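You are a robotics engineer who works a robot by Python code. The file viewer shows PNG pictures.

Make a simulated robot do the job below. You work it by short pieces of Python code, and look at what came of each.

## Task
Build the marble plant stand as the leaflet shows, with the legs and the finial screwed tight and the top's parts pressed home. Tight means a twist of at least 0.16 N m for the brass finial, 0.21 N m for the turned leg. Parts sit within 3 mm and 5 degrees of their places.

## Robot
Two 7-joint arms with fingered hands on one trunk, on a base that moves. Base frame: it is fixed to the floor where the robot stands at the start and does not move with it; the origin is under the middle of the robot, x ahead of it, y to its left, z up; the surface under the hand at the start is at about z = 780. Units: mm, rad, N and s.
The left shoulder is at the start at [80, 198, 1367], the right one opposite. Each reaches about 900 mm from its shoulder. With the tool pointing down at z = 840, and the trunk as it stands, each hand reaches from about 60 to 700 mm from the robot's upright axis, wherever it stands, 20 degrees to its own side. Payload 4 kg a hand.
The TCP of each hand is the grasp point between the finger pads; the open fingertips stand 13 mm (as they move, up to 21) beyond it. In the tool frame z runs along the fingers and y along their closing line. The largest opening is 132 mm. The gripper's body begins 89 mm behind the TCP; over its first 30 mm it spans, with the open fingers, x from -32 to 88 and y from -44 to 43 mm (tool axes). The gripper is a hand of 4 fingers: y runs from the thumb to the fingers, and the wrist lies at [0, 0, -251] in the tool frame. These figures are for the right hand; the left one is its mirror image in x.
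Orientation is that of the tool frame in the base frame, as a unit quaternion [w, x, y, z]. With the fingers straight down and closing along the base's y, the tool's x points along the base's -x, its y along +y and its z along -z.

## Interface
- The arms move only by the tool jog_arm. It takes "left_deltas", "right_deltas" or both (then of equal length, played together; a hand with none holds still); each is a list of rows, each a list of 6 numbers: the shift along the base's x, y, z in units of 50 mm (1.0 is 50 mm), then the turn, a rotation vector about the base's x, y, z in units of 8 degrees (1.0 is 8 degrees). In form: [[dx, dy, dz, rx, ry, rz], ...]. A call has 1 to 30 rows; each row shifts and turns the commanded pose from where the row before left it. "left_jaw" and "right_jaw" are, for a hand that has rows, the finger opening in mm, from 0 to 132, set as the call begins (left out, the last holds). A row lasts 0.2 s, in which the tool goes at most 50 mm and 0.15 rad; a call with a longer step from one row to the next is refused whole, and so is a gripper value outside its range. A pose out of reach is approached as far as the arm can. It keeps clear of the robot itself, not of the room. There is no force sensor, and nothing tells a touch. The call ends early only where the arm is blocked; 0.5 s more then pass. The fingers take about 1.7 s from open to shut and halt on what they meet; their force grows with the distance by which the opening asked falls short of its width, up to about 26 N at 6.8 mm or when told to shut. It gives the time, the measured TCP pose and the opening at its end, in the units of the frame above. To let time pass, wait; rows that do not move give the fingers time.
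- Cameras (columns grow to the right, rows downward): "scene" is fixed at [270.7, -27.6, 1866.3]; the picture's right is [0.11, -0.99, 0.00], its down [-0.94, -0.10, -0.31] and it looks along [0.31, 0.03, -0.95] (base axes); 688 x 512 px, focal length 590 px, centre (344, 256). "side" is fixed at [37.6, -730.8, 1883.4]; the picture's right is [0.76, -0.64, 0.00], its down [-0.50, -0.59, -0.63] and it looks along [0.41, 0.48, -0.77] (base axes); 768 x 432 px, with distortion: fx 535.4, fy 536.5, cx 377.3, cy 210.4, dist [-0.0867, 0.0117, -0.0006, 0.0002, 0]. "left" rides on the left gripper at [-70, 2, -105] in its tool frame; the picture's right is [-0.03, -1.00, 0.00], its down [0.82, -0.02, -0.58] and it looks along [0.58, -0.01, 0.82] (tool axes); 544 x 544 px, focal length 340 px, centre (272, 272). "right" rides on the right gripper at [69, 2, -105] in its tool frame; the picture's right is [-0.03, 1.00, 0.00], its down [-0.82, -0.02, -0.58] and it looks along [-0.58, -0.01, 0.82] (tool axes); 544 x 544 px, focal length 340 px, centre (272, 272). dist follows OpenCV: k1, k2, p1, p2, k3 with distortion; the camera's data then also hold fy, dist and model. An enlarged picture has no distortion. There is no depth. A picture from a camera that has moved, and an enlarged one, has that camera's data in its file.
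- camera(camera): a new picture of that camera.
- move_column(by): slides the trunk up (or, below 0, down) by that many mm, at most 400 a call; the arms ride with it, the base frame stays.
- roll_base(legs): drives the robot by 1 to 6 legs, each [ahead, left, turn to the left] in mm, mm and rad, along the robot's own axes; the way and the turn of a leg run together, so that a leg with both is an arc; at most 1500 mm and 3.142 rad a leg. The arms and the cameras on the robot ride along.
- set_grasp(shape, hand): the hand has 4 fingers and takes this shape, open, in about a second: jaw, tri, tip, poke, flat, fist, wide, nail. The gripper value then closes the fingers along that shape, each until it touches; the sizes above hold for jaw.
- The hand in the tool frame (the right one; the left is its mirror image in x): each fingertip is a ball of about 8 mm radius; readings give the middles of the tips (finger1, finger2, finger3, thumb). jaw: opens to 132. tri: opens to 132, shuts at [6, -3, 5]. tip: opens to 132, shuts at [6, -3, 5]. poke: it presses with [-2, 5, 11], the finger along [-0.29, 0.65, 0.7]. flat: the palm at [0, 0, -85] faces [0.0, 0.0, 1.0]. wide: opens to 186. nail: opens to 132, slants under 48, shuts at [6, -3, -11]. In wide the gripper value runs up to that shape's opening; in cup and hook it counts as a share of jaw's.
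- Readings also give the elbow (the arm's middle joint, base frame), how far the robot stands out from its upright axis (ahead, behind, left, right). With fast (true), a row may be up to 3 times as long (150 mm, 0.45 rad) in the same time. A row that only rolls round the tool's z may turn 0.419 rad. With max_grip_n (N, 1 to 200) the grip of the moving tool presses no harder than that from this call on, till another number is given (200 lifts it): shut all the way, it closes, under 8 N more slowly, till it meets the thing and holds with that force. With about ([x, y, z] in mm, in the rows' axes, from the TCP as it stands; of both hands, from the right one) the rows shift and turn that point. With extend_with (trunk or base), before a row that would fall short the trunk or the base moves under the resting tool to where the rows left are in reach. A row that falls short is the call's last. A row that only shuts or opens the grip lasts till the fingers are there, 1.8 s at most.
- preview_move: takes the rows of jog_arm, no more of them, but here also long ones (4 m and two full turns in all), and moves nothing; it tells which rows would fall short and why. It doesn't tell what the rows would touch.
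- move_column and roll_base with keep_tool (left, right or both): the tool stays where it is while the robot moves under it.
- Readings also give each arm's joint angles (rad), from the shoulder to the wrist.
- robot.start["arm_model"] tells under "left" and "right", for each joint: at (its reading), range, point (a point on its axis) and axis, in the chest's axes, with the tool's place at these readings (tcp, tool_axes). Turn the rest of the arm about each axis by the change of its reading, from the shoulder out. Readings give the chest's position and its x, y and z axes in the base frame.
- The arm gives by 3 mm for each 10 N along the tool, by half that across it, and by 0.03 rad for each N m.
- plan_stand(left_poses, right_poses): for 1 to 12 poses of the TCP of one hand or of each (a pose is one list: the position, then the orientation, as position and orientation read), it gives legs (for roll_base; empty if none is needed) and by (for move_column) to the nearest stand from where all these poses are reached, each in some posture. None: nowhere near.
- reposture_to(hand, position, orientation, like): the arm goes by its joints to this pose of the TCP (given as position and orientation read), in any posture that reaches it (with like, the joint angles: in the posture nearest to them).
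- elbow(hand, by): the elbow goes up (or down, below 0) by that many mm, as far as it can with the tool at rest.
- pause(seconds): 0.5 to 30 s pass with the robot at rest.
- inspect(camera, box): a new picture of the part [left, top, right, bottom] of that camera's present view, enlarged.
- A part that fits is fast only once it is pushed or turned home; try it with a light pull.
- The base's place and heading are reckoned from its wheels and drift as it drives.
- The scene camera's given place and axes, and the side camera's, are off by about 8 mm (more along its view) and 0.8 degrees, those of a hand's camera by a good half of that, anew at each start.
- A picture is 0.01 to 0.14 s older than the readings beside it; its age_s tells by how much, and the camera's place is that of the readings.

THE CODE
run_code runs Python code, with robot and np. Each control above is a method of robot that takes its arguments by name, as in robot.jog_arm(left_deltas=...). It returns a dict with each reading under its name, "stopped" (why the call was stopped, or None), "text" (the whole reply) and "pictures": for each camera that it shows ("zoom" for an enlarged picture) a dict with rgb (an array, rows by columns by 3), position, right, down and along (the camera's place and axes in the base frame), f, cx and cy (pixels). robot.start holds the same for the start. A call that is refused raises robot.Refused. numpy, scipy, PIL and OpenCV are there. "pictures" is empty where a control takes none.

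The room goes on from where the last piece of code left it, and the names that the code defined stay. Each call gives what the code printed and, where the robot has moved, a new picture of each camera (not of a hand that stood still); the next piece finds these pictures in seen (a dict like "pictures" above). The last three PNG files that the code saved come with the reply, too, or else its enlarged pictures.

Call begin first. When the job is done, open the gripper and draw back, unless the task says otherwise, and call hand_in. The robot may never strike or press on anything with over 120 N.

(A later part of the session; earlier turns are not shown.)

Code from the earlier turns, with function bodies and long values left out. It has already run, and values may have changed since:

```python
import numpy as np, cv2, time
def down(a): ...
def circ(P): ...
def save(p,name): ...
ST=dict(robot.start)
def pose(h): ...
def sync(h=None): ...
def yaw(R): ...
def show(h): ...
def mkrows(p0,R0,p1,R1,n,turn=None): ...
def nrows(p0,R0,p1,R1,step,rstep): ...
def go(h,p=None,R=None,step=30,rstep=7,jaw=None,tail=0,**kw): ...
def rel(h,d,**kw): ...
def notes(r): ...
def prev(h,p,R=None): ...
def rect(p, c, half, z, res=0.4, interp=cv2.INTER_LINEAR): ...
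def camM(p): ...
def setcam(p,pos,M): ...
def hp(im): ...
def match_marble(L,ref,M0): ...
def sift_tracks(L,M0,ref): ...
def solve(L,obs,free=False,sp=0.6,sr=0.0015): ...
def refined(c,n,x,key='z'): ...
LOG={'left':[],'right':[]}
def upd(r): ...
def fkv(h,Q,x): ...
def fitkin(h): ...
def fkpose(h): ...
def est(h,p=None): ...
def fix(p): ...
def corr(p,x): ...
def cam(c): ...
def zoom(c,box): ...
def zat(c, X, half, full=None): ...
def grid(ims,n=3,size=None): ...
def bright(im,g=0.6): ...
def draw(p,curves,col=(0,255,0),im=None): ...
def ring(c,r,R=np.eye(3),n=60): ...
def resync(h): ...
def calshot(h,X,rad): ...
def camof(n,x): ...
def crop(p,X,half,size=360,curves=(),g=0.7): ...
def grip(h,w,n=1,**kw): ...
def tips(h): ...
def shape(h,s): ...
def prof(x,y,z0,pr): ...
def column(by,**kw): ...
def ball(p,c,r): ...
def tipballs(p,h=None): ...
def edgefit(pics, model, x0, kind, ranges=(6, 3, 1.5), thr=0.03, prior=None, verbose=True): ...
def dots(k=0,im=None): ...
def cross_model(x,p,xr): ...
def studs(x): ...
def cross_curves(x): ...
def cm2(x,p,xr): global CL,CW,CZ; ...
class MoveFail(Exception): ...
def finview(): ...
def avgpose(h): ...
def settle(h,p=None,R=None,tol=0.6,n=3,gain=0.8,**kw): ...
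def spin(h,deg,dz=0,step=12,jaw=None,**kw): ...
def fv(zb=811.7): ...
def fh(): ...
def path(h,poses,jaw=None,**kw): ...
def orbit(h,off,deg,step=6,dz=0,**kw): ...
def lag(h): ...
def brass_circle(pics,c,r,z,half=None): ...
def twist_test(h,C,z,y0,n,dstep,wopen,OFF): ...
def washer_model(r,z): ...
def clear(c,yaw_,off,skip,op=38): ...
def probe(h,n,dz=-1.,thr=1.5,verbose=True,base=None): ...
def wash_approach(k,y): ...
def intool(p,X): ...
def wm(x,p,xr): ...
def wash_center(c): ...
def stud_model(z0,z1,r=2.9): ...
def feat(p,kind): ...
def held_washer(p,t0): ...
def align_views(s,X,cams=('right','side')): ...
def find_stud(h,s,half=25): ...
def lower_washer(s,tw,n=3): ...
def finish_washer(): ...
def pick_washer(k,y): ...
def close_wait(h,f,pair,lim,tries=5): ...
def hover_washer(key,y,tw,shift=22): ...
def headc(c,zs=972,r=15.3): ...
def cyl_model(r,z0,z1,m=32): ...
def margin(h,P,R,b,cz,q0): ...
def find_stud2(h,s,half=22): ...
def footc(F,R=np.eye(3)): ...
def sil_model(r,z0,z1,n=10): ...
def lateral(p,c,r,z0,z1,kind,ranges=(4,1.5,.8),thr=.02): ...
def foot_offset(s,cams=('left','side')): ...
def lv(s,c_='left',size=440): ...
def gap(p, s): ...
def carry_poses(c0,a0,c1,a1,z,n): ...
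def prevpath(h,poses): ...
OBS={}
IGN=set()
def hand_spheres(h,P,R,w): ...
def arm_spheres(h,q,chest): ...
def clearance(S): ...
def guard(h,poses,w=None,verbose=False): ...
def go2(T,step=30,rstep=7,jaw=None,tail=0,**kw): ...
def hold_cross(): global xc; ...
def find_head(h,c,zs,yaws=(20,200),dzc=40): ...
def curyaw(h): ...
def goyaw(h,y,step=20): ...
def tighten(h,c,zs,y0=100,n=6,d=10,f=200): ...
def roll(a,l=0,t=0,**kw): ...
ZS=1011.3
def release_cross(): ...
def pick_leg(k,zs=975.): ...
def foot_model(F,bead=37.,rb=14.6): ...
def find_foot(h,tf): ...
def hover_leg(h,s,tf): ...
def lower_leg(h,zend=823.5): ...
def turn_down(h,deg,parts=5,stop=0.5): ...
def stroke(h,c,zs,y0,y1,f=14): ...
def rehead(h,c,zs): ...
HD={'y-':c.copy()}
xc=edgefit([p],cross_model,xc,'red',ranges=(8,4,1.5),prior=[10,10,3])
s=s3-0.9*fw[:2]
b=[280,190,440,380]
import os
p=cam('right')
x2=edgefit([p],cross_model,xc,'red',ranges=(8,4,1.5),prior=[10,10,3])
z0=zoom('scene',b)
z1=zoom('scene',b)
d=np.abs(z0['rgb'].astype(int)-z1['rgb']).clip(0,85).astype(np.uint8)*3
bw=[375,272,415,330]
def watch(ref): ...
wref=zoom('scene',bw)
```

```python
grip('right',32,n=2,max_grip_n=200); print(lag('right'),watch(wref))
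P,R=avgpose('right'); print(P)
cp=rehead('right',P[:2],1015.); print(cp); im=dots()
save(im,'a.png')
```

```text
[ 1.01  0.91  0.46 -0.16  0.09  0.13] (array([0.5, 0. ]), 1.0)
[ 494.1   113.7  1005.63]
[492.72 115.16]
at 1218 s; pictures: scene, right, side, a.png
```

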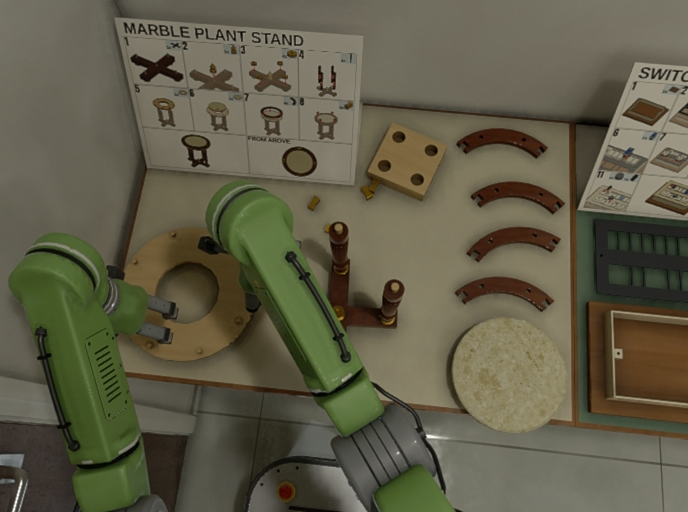

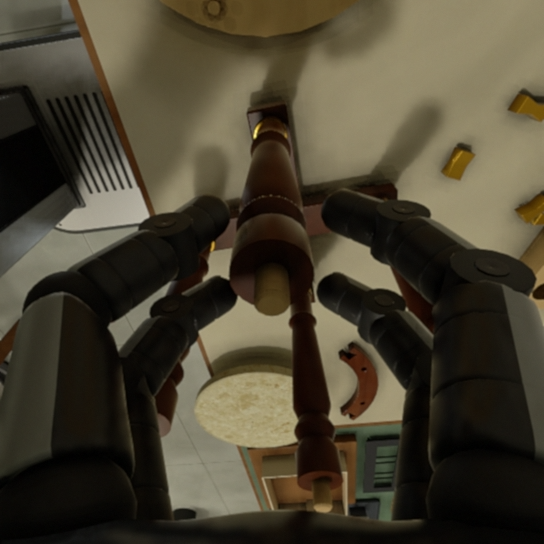

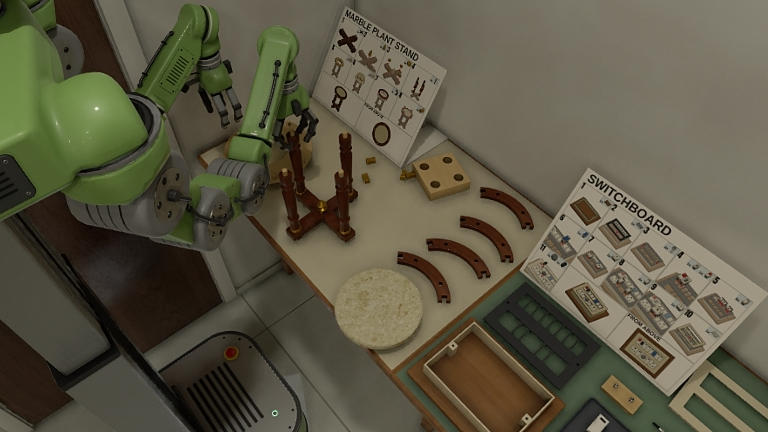

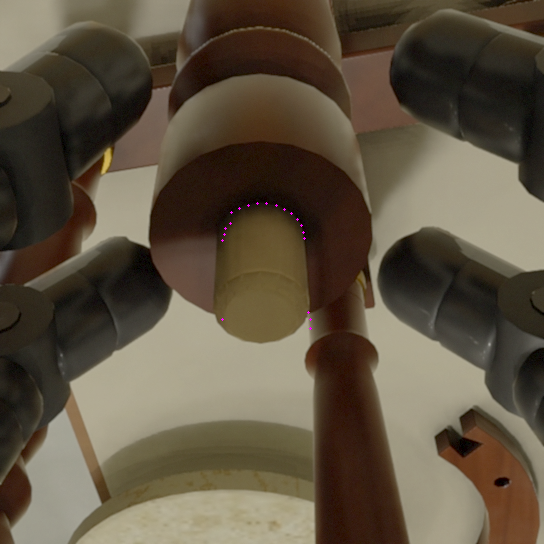

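```python
rel('right',[0,0,48],step=12)
OBS['y+']=(*cp,15.5,812,1030); HD['y+']=cp.copy()
goyaw('right',20)
go('right',[503,-62,1053],None)
cy,zy,i0=find_head('right',np.array([503.,-62.]),ZS,yaws=(0,90)); print(cy,zy)
IGN.add('y-'); settle('right',[*cy,zy+22],None,step=10); settle('right',[*cy,zy-7.5],None,step=8)
cy=rehead('right',cy,zy); print(cy); settle('right',[*cy,zy-7.5],None,step=8)
grip('right',0,n=4,max_grip_n=14); print(tips('right').tolist(),lag('right'))
OBS['y-']=(*cy,15.5,812,1026); HD['y-']=cy.copy()
save(i0,'a.png')
```

```text
fit [503.77 -61.88   1.17] n [32, 32] of 32 med 0.18 inl 1.00
[503.77 -61.88] 1012.466753853649
[503.72 -61.94]
[[17.4, 6.0, 3.7], [-18.3, 9.5, 5.2], [-18.4, -11.6, 5.4], [18.9, -5.9, 4.0]] [-0.14 -0.36 -1.21 -0.   -0.02  0.07]
at 1235 s; pictures: scene, right, side, a.png
```

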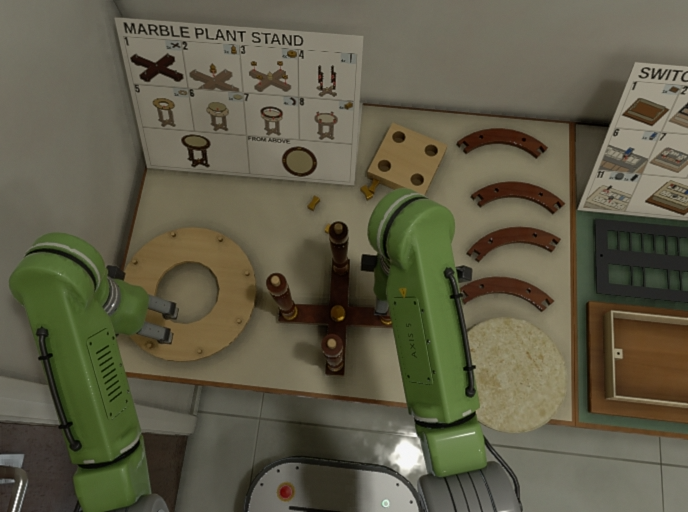

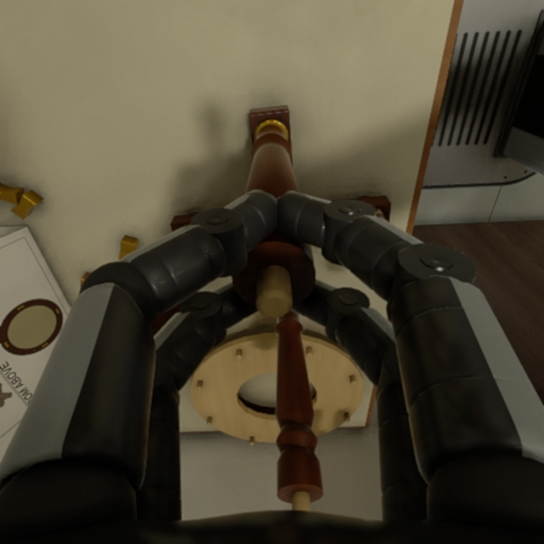

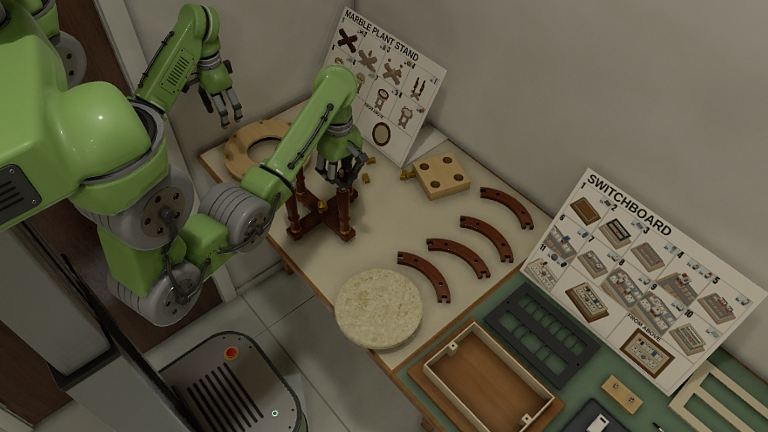

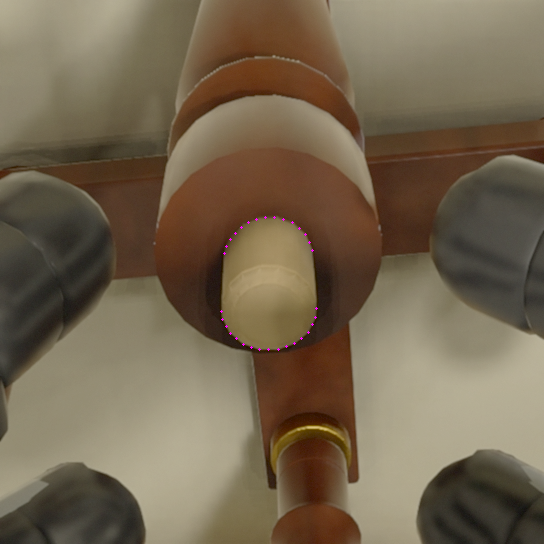

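```python
go('left',[450,240,1058],None,jaw=32); go('left',[*cp,1058],None)
cl,zl,i0=find_head('left',cp,1015.,yaws=(110,200)); print(cl,zl); show('left')
save(i0,'a.png')
```

```text
fit [492.95 112.46   0.12] n [31, 32] of 32 med 0.13 inl 0.97
[492.95 112.46] 1015.118848965788
left pos [ 493.2  114.4 1055.4] yaw -160.1 zax [0.008, 0.001, -1.0] err [ 0.48 -0.76  0.4 ] rot err(deg) [ 0.26  0.1  -0.08] w 31.3 q [-0.215, -0.255, 1.489, 0.838, 1.824, 2.882, 0.801]
at 1244 s; pictures: scene, left, side, a.png
```

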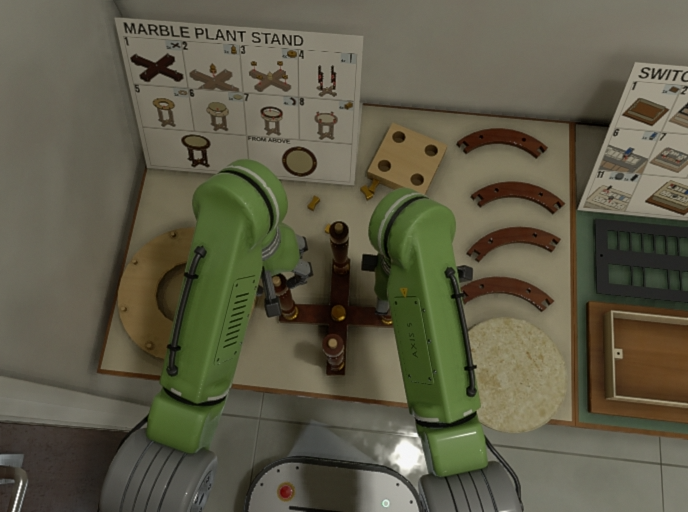

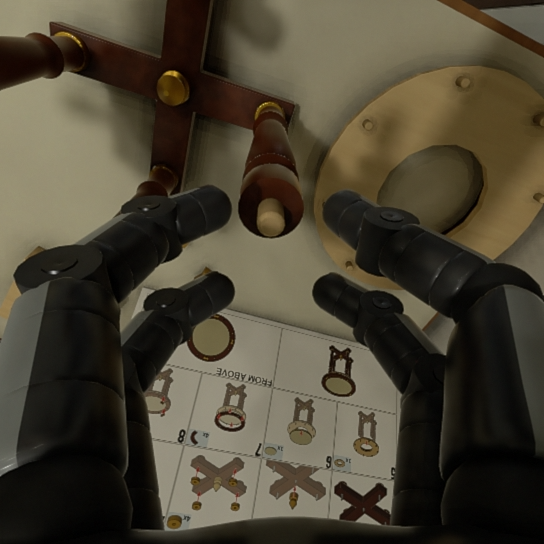

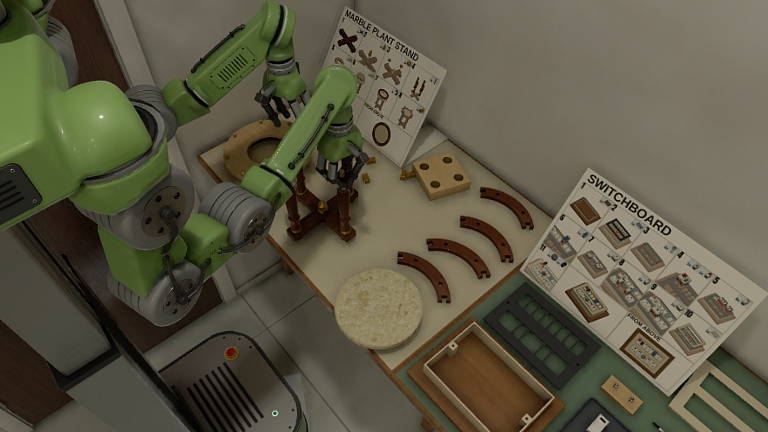

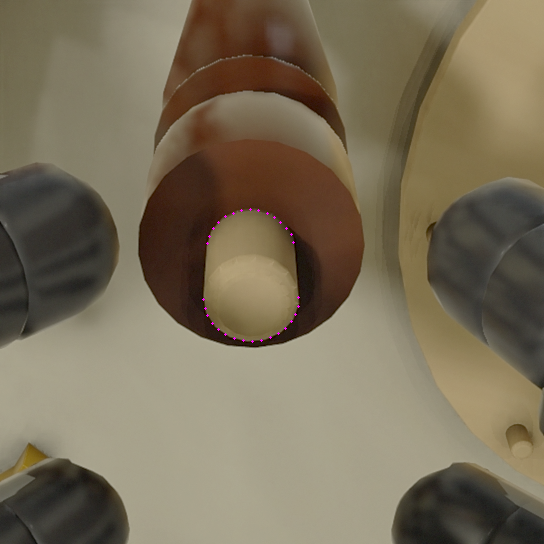

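```python
print(curyaw('left'))
IGN.add('y+'); settle('left',[*cl,zl+22],None,step=10); settle('left',[*cl,zl-7.5],None,step=8)
cl=rehead('left',cl,zl); print(cl)
zs=zl-0.3
for k in range(2):
    seated=stroke('left',cl,zs,245,-5); zs-=250/360
    if seated: break
print(zs,seated); show('left')
save(bright(zat('side',np.r_[s,830],45)),'a.png')
```

```text
200.0
[492.76 112.77]
l0 -0.43 yawlags [-0.5  -0.18 -0.54 -0.5  -0.35] asym [3. 3. 2. 4. 4.] end [1.42 0.73 1.58] other [ 0.53 -1.23 -0.93  0.07] 
l0 0.12 yawlags [-0.3  -0.05 -0.05 -0.05 -0.05] asym [6. 7. 6. 6. 7.] end [ 0.28 -1.14  0.08] other [ 0.13 -1.59 -2.01  0.17] 
1013.4299600768991 False
left pos [ 492.3  113.4 1008.1] yaw -4.9 zax [-0.008, 0.004, -1.0] err [-0.46  0.63  2.17] rot err(deg) [0.25 0.45 0.07] w 32.5 q [-0.22, -0.314, 1.684, 0.572, 2.119, 2.545, -2.475]
at 1279 s; pictures: scene, left, side, a.png
```

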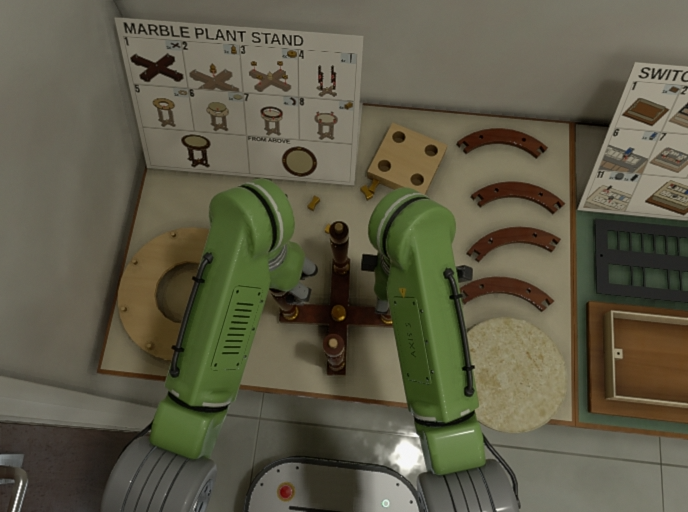

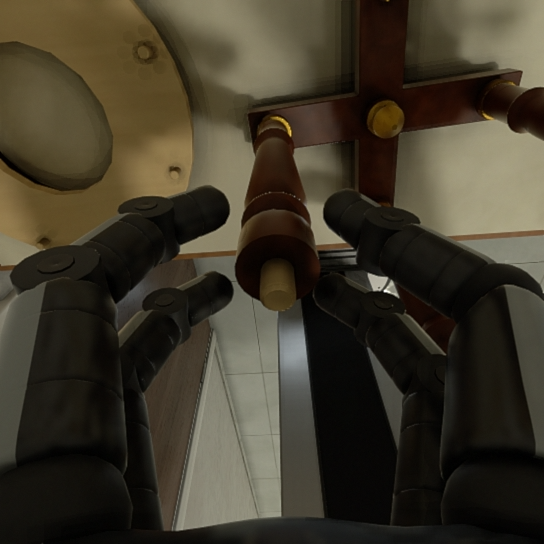

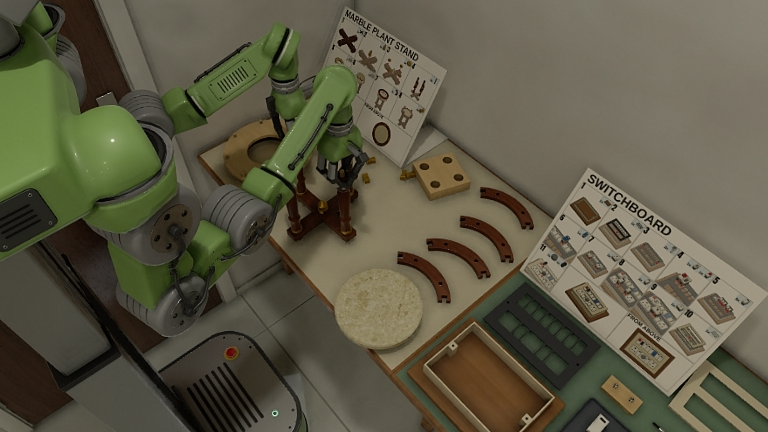

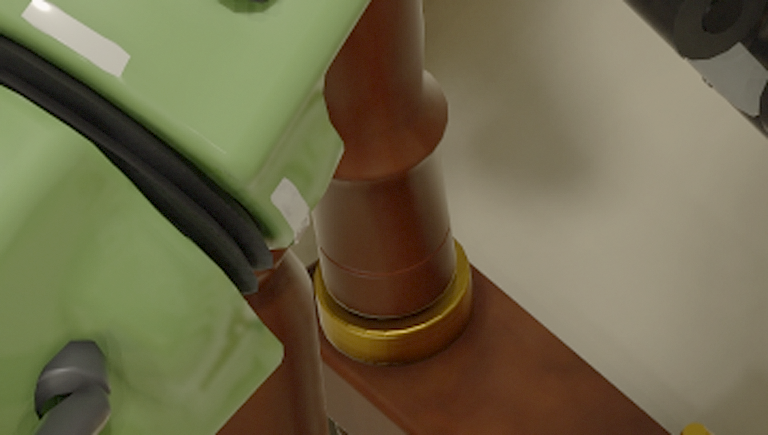

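```python
for k in range(3):
    seated=stroke('left',cl,zs,245,-5); zs=max(zs-250/360,1011.)
    if seated: break
print(zs,seated); show('left')
save(bright(zat('side',np.r_[s,830],45)),'a.png')
```

```text
l0 -0.07 yawlags [-0.17 -0.24 -0.1   0.01 -0.11] asym [3. 2. 2. 2. 2.] end [-0.04  0.23  2.53] other [ 0.43 -1.9  -0.7   0.17] 
l0 0.13 yawlags [ 0.1   0.19  0.08 -0.12  0.03] asym [5. 5. 5. 6. 6.] end [-0.35 -0.86  0.68] other [ 0.6  -1.41 -1.26  0.23] 
l0 -0.07 yawlags [-0.1  -0.33  0.19  0.24  0.75] asym [ 3.  3.  5. 11. 17.] end [1.09 1.46 1.4 ] other [ 0.22 -2.08 -1.12  0.1 ] SEATED
1011.3466267435657 True
left pos [ 491.8  113.  1005.1] yaw -5.0 zax [-0.004, 0.004, -1.0] err [-0.96  0.23  1.25] rot err(deg) [ 0.24  0.22 -0.04] w 32.2 q [-0.22, -0.326, 1.682, 0.572, 2.149, 2.506, -2.443]
at 1329 s; pictures: scene, side, a.png
```

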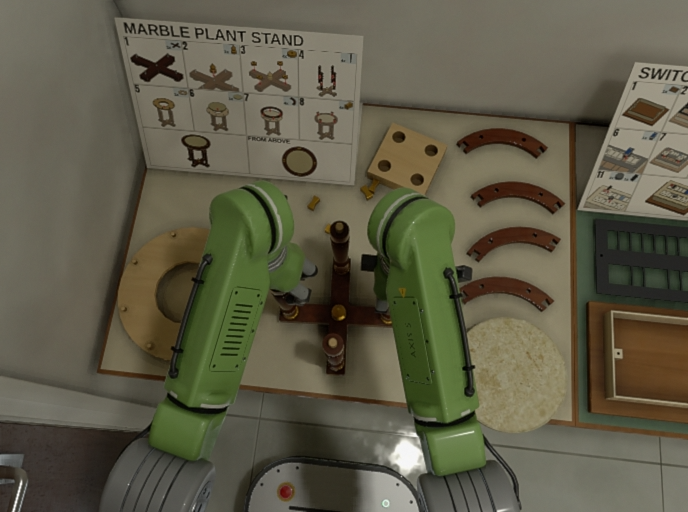

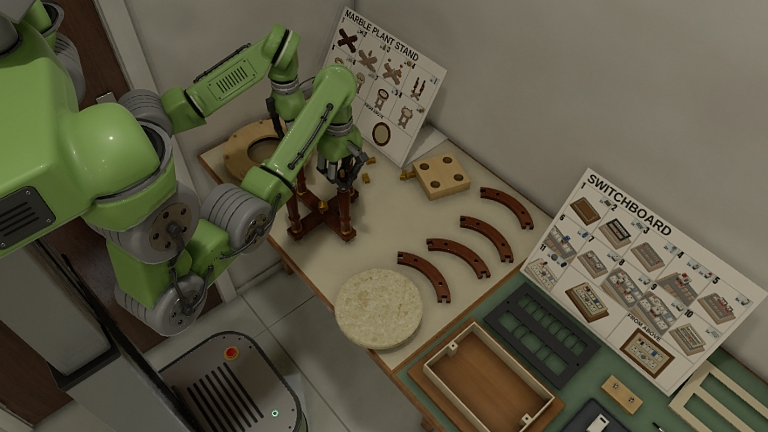

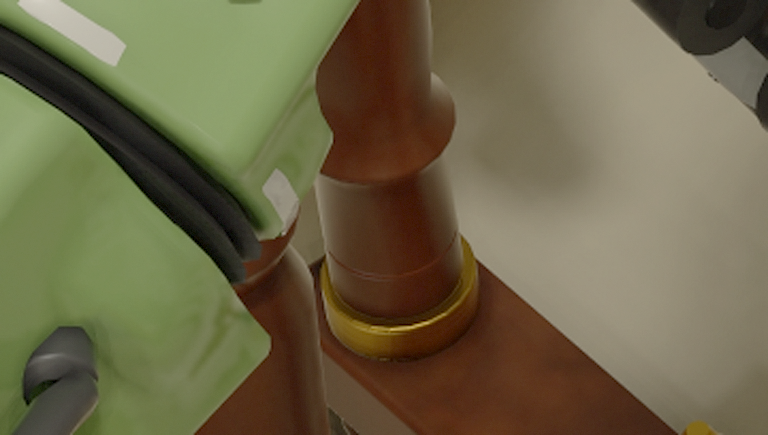

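```python
cl2=rehead('left',cl,1011.3); print(cl2)
M=tighten('left',cl2,1011.3,y0=150,n=3,d=9)
print(M)
```

```text
[493.7  112.12]
[-1.12 -1.87 -1.04 -0.19  0.46  0.38] M 0.22 [ 6.4  0.9 -9.  -2.3] other [-0.88  2.22 -0.36  0.14  0.13  0.02]
[-1.01 -1.12 -2.95 -0.33  0.47  0.66] M 0.38 [ 7.8 -0.2 -8.9 -0.8] other [-0.87  2.75  0.28  0.19  0.09 -0.01]
[ 0.3  -0.31 -2.07 -0.13  0.05  0.17] M 0.10 [10.8 -0.2 -9.7  1. ] other [-0.67  2.41 -0.01  0.12  0.11  0.03]
[np.float64(0.2206197827733203), np.float64(0.38156352539145205), np.float64(0.09795734452646539)]
at 1343 s; pictures: scene, left, side, 2452_zoom.png
```

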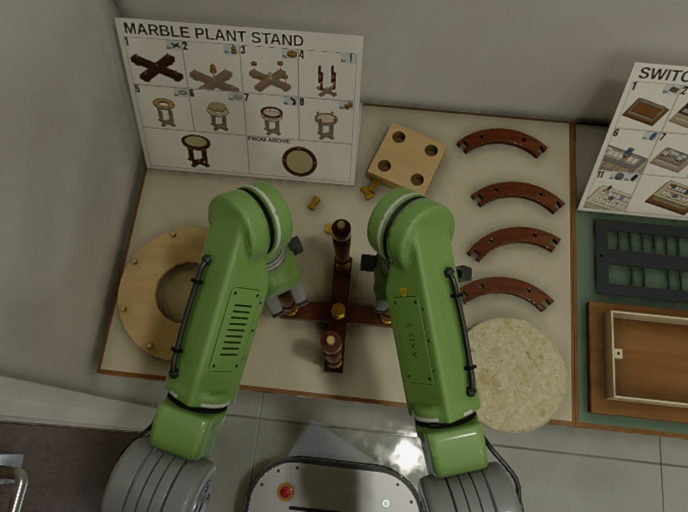

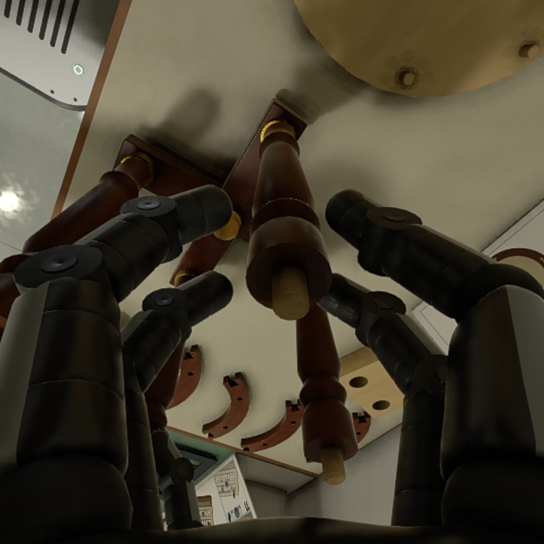

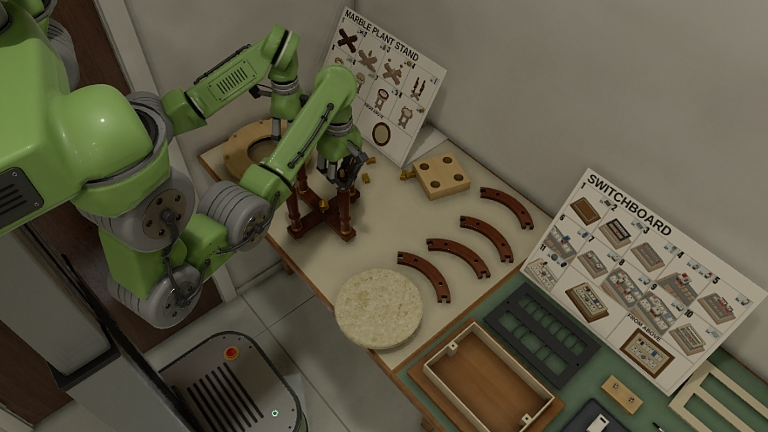

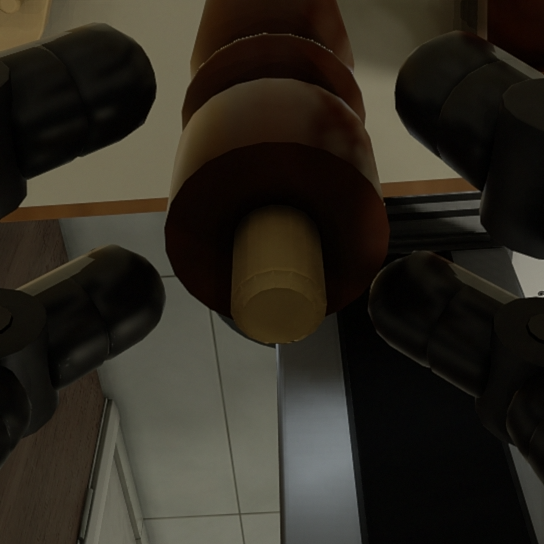

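```python
cl2=rehead('left',cl2+[3,1],1011.3); im=dots(); print(cl2)
settle('left',[*cl2,1011.3-7.5],None,step=8)
cl2=rehead('left',cl2,1011.3); print(cl2,tips('right')[:,1],lag('right'))
M=tighten('left',cl2,1012.3,y0=200,n=4,d=9,f=14)
print(M); save(im,'a.png')
```

```text
[500.38 112.65]
[499.63 112.16] [ 7.1  3.9 -9.1 -2.6] [ 0.12 -0.16 -0.93  0.03  0.09  0.17]
[ 0.92 -0.18 -1.05  0.06 -0.39  0.37] M 0.22 [11.2  4.3 -7.8 -8.9] other [ 0.02 -0.09  0.09  0.04  0.05  0.02]
[ 0.53  0.58 -0.07 -0.07  0.07  0.44] M 0.25 [11.2  3.4 -7.9 -6.7] other [-0.08 -0.07  0.04  0.11  0.11 -0.01]
[ 0.4  -0.56  0.21 -0.21 -0.04  0.26] M 0.15 [11.2  0.5 -8.9 -4.8] other [-0.18 -0.17 -0.13  0.1   0.13 -0.01]
[ 0.21 -0.01 -1.19 -0.1   0.17  0.59] M 0.34 [11.2 -0.2 -9.7 -2.1] other [-0.33  0.47  0.44  0.17  0.08  0.  ]
[np.float64(0.21536699336195894), np.float64(0.25371297465503023), np.float64(0.15054543355854166), np.float64(0.34180271872721)]
at 1360 s; pictures: scene, left, side, a.png
```

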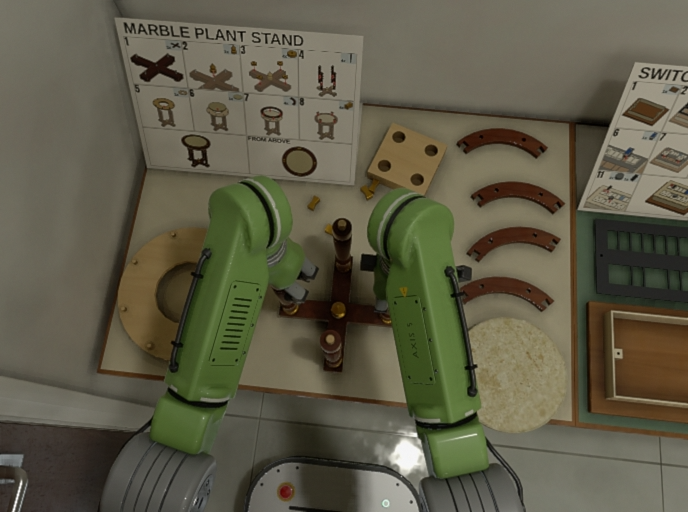

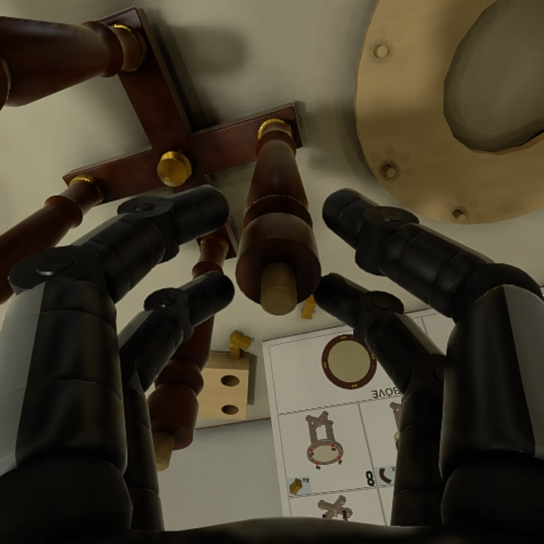

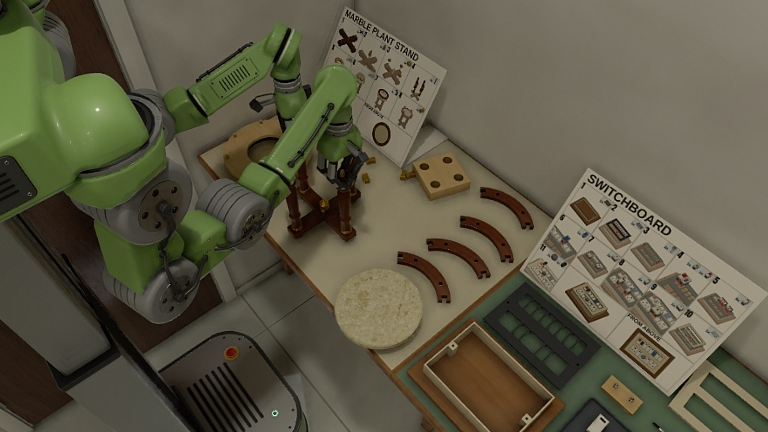

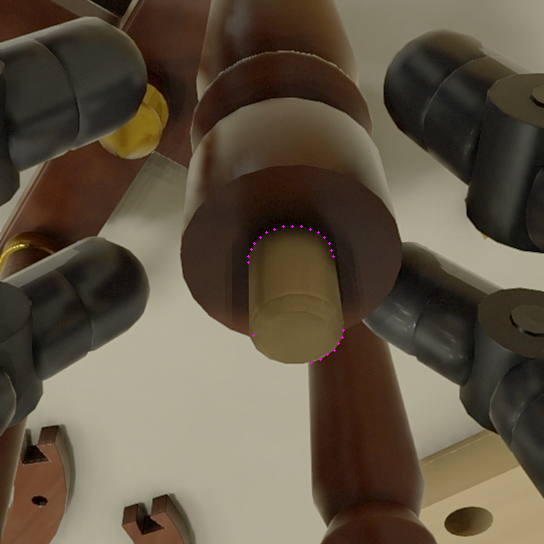

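```python
cl2=rehead('left',cl2+[1,0],1011.3); print(cl2)
M=tighten('left',cl2,1012.3,y0=215,n=5,d=14,f=16)
print(np.round(M,2))
```

```text
[503.19 113.27]
[-0.11  0.66 -2.19 -0.09 -0.02  0.04] M 0.03 [11.2  4.7 -7.2 -5.5] other [-0.19  0.07 -0.2   0.03  0.04 -0.11]
[ 0.65  0.96 -0.89  0.13 -0.29  0.49] M 0.29 [11.2  1.4 -7.6 -2.4] other [-0.48  0.59 -0.42  0.12  0.04 -0.08]
[-0.69  0.05 -0.95  0.07 -0.16  0.46] M 0.27 [12.3 -1.3 -9.8  1.1] other [-1.05  0.74 -0.52  0.23  0.09 -0.01]
[ 0.76 -0.04 -1.56 -0.21  0.47  0.09] M 0.05 [ 12.3  -3.1 -11.3   1.4] other [-1.08  1.25  0.05  0.31  0.07 -0.03]
[-0.55 -0.89 -1.12  0.14  0.39  0.65] M 0.38 [ 12.   -3.4 -12.8   3.9] other [-1.28  1.36  0.05  0.31  0.1   0.01]
[0.03 0.29 0.27 0.05 0.38]
at 1380 s; pictures: scene, left, side, 2524_zoom.png
```

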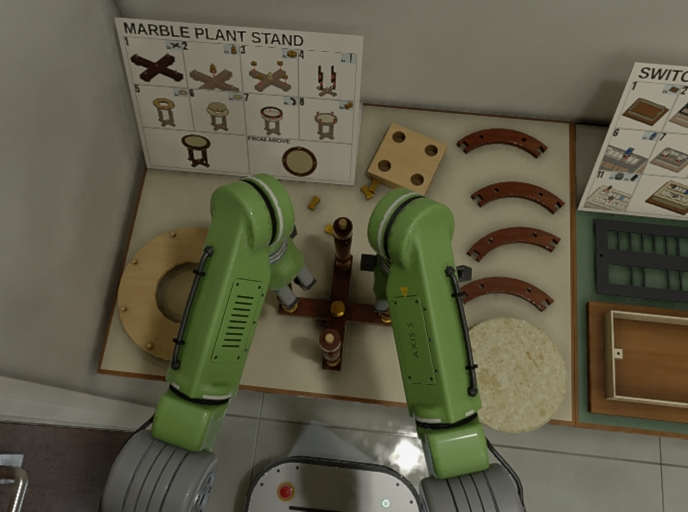

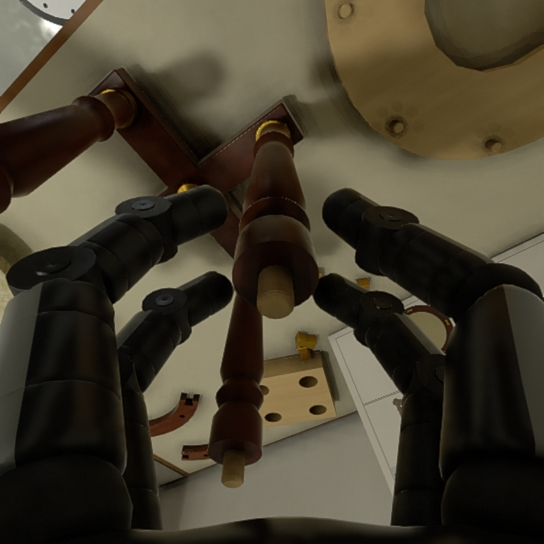

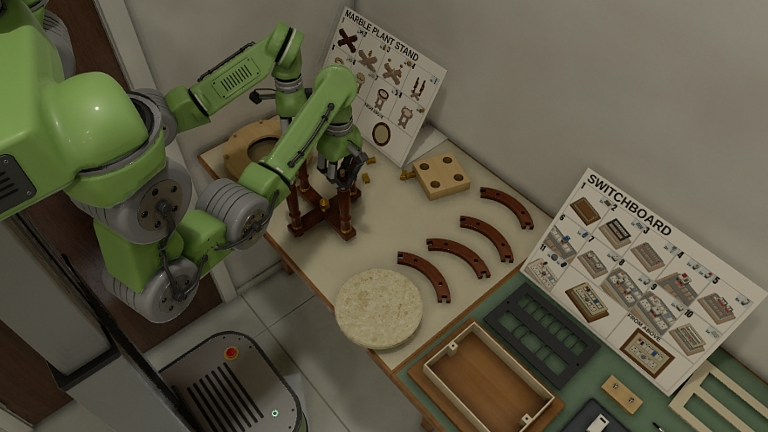

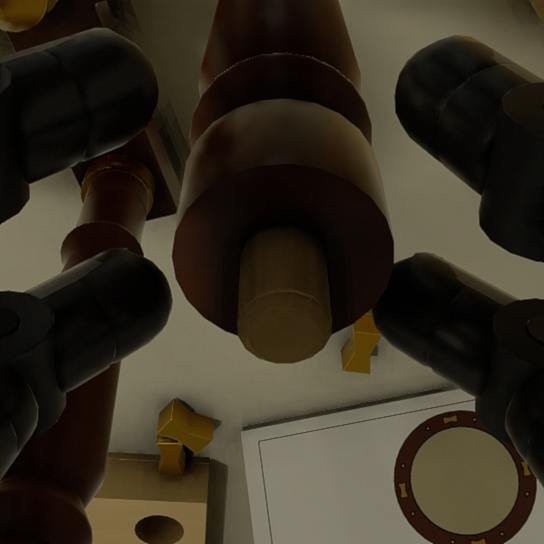

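```python
cl2=rehead('left',cl2,1011.3); print(cl2)
M=tighten('left',cl2,1013.,y0=180,n=6,d=10,f=200)
print(np.round(M,2))
```

```text
[506.08 112.35]
[ 0.69 -1.16 -0.23  0.02 -0.14  0.46] M 0.27 [ 9.8  2.8 -6.8 -6.3] other [-0.69 -0.45  0.52  0.04  0.09  0.08]
[ 0.32 -0.47  0.21  0.05 -0.19  0.17] M 0.10 [ 9.8  1.9 -7.8 -2.7] other [-0.77  0.22  0.73  0.11  0.07  0.04]
[-0.66 -0.15 -0.31  0.16 -0.39  0.89] M 0.52 [  9.8  -1.3 -10.3   0.1] other [-1.02  0.31  0.46  0.23  0.12  0.04]
[ 0.7  -1.52 -0.49 -0.18 -0.08  0.59] M 0.34 [  9.8  -3.2 -12.4   0.7] other [-0.98  0.61  0.69  0.26  0.13 -0.05]
[ 0.56 -1.52 -0.65 -0.44 -0.31  0.87] M 0.51 [  9.9  -4.8 -11.6   2.1] other [-0.92  0.81  0.64  0.3   0.14 -0.05]
[ 0.95 -0.78 -0.29 -0.33 -0.42  0.9 ] M 0.52 [  9.9  -4.8 -13.1   3.1] other [-1.57  0.18 -0.34  0.23  0.08 -0.05]
[0.27 0.1  0.52 0.34 0.51 0.52]
at 1398 s; pictures: scene, left, side, 2564_zoom.png
```

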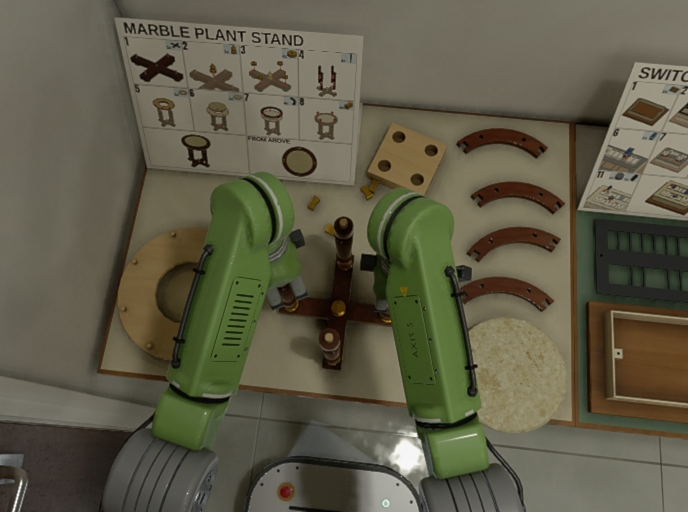

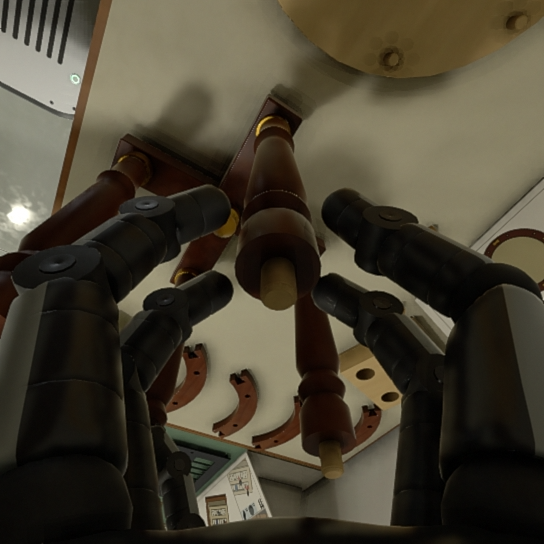

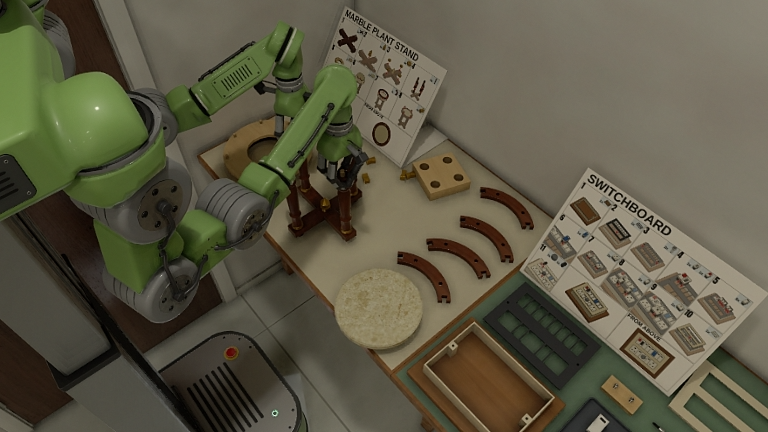

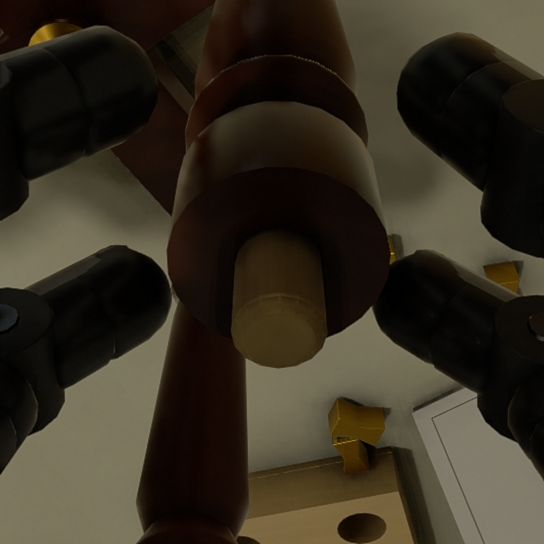

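```python
cl2=rehead('left',cl2+[1.5,0],1011.3); print(cl2)
settle('left',[*cl2,1005.5],None,step=8,n=1)
rel('left',[0,0,46],step=12)
grip('right',32,n=2,max_grip_n=200); rel('right',[0,0,48],step=12)
IGN.clear(); OBS['y+']=(*cl2,15.5,812,1026)
goyaw('left',180); go('left',[470,300,1055],None)
goyaw('right',0); go('right',[500,-200,1055],None)
z=zoom('scene',[120,60,250,160]); z2=zoom('scene',[235,75,365,180])
save(z,'a.png'); save(z2,'b.png')
```

```text
[506.57 112.42]
at 1410 s; pictures: scene, right, left, side, a.png, b.png
```

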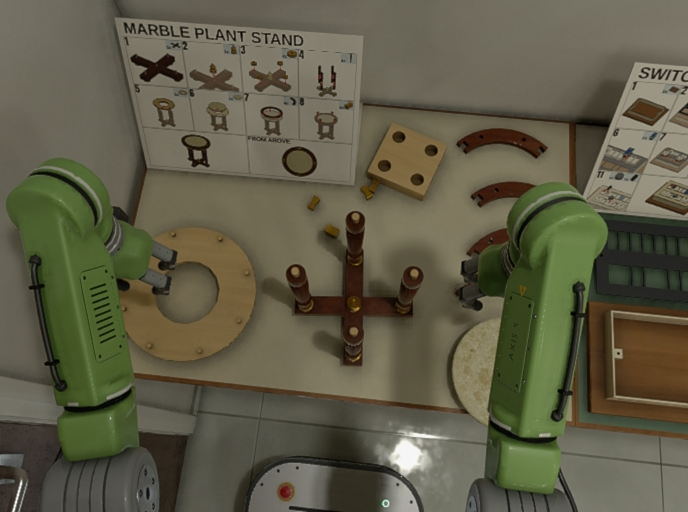

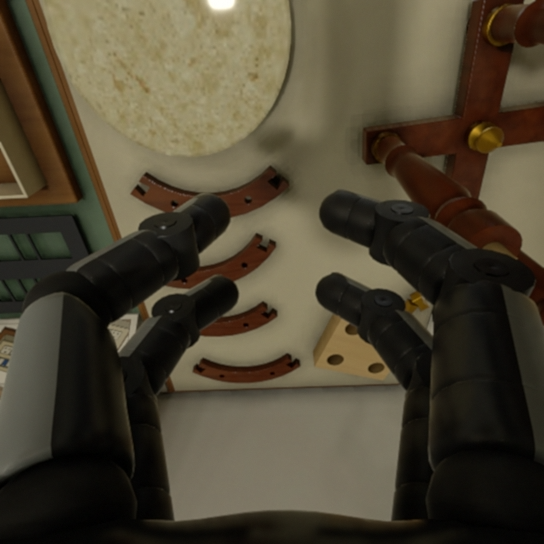

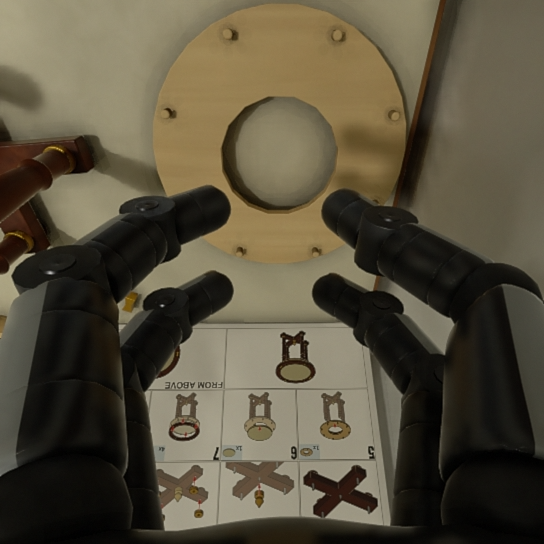

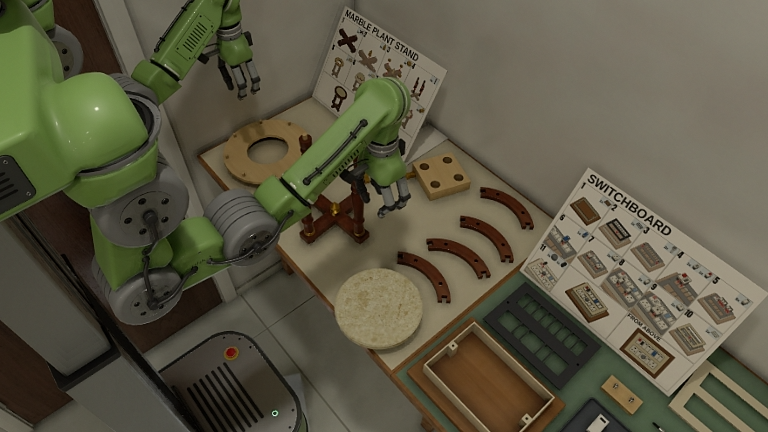

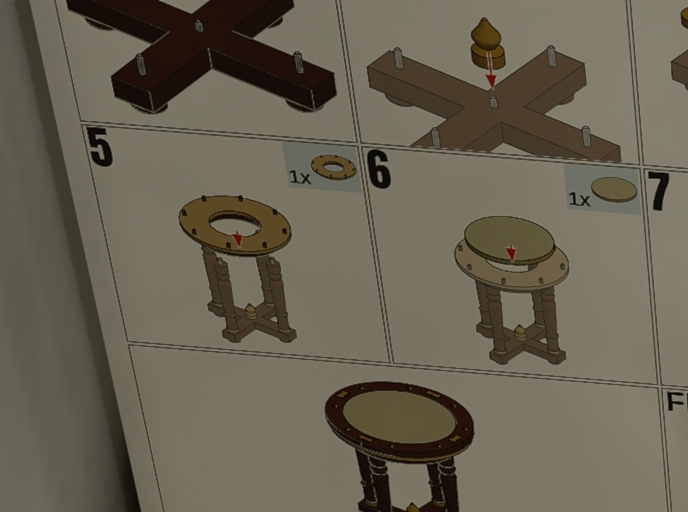

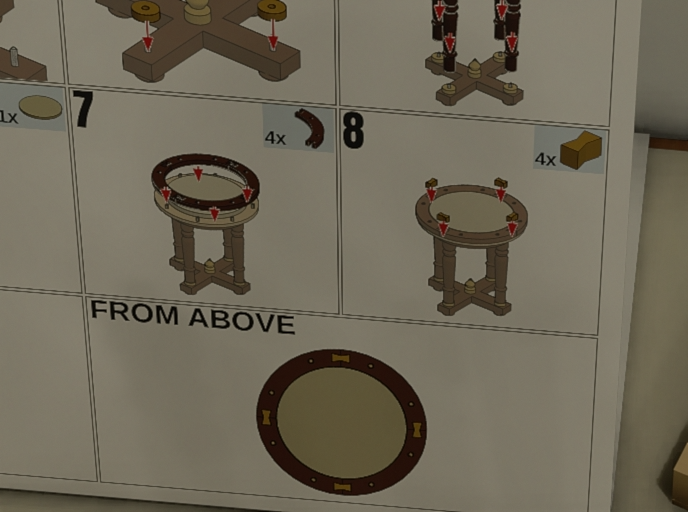

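```python
for h in ('right','left'):
    print(h)
    for e in LOG[h][-8:]: print(e[3].round(1),round(yaw(e[4]),1),e[1],e[0].round(2))
print(ST['text'][:1500])
p=cam('right'); x2=edgefit([p],cross_model,[520,-3,-2],'red',ranges=(10,5,1.5),prior=[15,15,5]); 
save(draw(p,cross_curves(x2),im=bright(p)),'c.png')
```

```text
right
[ 505.3  -62.6 1003.8] 90.2 [  10.    -2.  1386.5] [-0.3  -0.21  1.4   0.71  2.2   2.44 -0.62]
[ 504.3  -63.2 1004.9] 90.2 [   9.7   -2.9 1386.7] [-0.3  -0.22  1.4   0.71  2.2   2.44 -0.62]
[ 503.3  -62.4 1004.8] 90.0 [   9.6   -2.7 1386.8] [-0.3  -0.22  1.4   0.71  2.21  2.44 -0.62]
[ 504.8  -63.7 1052.7] 90.2 [   8.7   -2.3 1384.7] [-0.3  -0.19  1.54  0.63  2.07  2.61 -0.76]
[ 504.8  -64.  1052.4] 90.2 [   9.6   -1.9 1385.9] [-0.3  -0.19  1.53  0.63  2.07  2.61 -0.76]
[ 504.1  -61.8 1054.2] 90.2 [   9.8   -2.6 1379.7] [-0.3  -0.18  1.56  0.61  2.06  2.62 -0.77]
[ 503.6  -64.2 1052.5] -0.3 [   9.8   -1.8 1386.7] [-0.3  -0.15  1.39  0.8   1.92  2.78  0.68]
[ 500.1 -200.8 1056. ] 0.0 [  10.    -2.5 1387.9] [ 0.02 -0.3   1.54  0.79  1.95  2.75  0.38]
left
[ 505.   112.2 1006.4] 119.8 [   8.7   -1.2 1387.3] [-0.21 -0.23  1.35  0.81  2.16  2.49 -0.26]
[ 506.7  111.7 1005.5] 119.9 [   9.    -1.4 1387.3] [-0.22 -0.21  1.35  0.78  2.15  2.5  -0.27]
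[ 507.5  112.  1052.1] 119.9 [   8.7   -1.3 1387.3] [-0.22 -0.21  1.52  0.68  2.04  2.64 -0.38]
[ 508.3  109.9 1052.2] 119.9 [  10.8   -2.9 1387.1] [-0.22 -0.21  1.52  0.68  2.04  2.64 -0.38]
[ 507.5  111.  1051.9] 119.7 [   8.7   -2.3 1384.7] [-0.22 -0.21  1.53  0.67  2.04  2.65 -0.38]
[ 507.4  109.7 1051.7] -179.7 [   9.6   -1.9 1385.9] [-0.22 -0.18  1.43  0.77  1.95  2.74  0.59]
[ 470.6  299.7 1055.8] 180.0 [   9.8   -2.6 1379.7] [ 0.25 -0.37  1.61  0.81  1.92  2.79  0.08]
[ 470.6  299.3 1055.6] 180.0 [   9.8   -1.8 1386.7] [ 0.24 -0.37  1.57  0.84  1.93  2.77  0.1 ]
time_s: 1410.2
left_position: [469.9, 298.2, 1055.6]
left_orientation: [0.0, 1.0, 0.0, 0.0]
left_width: 30.9
left_shape: jaw
left_fingertips: [[-18.5, 24.1, 4.9], [17.6, 24.2, 5.8], [17.8, -23.7, 5.9], [-18.3, -23.7, 5.5]]
left_joint angles: [0.244, -0.37, 1.569, 0.838, 1.93, 2.77, 0.099]
left_elbow: [190.1, 222.3, 1203.6]
right_position: [500.1, -200.8, 1056.0]
right_orientation: [-0.001, 0.0, 1.0, 0.0]
right_width: 31.4
right_shape: jaw
right_fingertips: [[18.4, 23.6, 5.2], [-18.3, 24.3, 5.2], [-18.2, -24.0, 5.6], [18.6, -24.6, 5.2]]
right_joint angles: [0.021, -0.302, 1.541, 0.789, 1.95, 2.749, 0.377]
right_elbow: [209.0, -201.5, 1206.5]
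right joints allow a turn about the tool's z of: [2.618, -3.316]
trunk travel left (down, up): [-789.0, 51.0]
robot x, y, heading: [5.9, -0.5, 0.019]
stands out: [550.0, 275.0, 357.0, 275.0]
chest position: [10.0, -2.5, 1387.9]
chest axes: [[0.9999, 0.0156, -0.0019], [-0.0156, 0.9999, 0.0], [0.0019, 0.0001, 1.0]]
fit [519.37  -2.2    5.77] n [48] of 76 med 0.21 inl 0.75
at 1410 s; pictures: c.png
```

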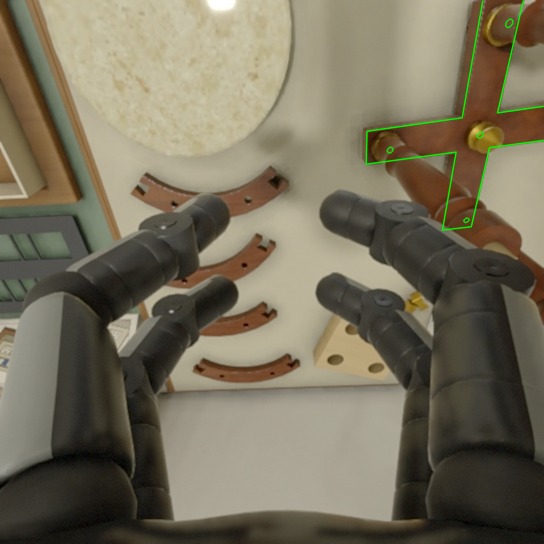

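```python
xc=x2.copy()
for k,v in studs(xc).items(): OBS[k]=(v[0],v[1],15.5,812,1026); HD[k]=v[:2].copy()
def opn(h,w,tol=3):
    for i in range(5):
        grip(h,w,n=2,max_grip_n=200); T_=tips(h)
        if np.abs(T_[:,1]).min()>w/2+8-tol-(0 if ST[h+'_shape']!='nail' else 8): break
    print('open',ST[h+'_width'],T_[:,1],i)
shape('left','jaw'); 
go('left',[420,300,960],down(180),jaw=132)
p1=cam('left')
go('left',[400,300,870],down(180)); p2=cam('left')
z1=zat('left',[570,303,795],45); z2=zat('left',[384,303,795],45)
save(grid([bright(p1),bright(p2)],2),'a.png'); save(grid([bright(z1),bright(z2)],2),'b.png')
```

```text
at 1414 s; pictures: scene, left, side, a.png, b.png
```

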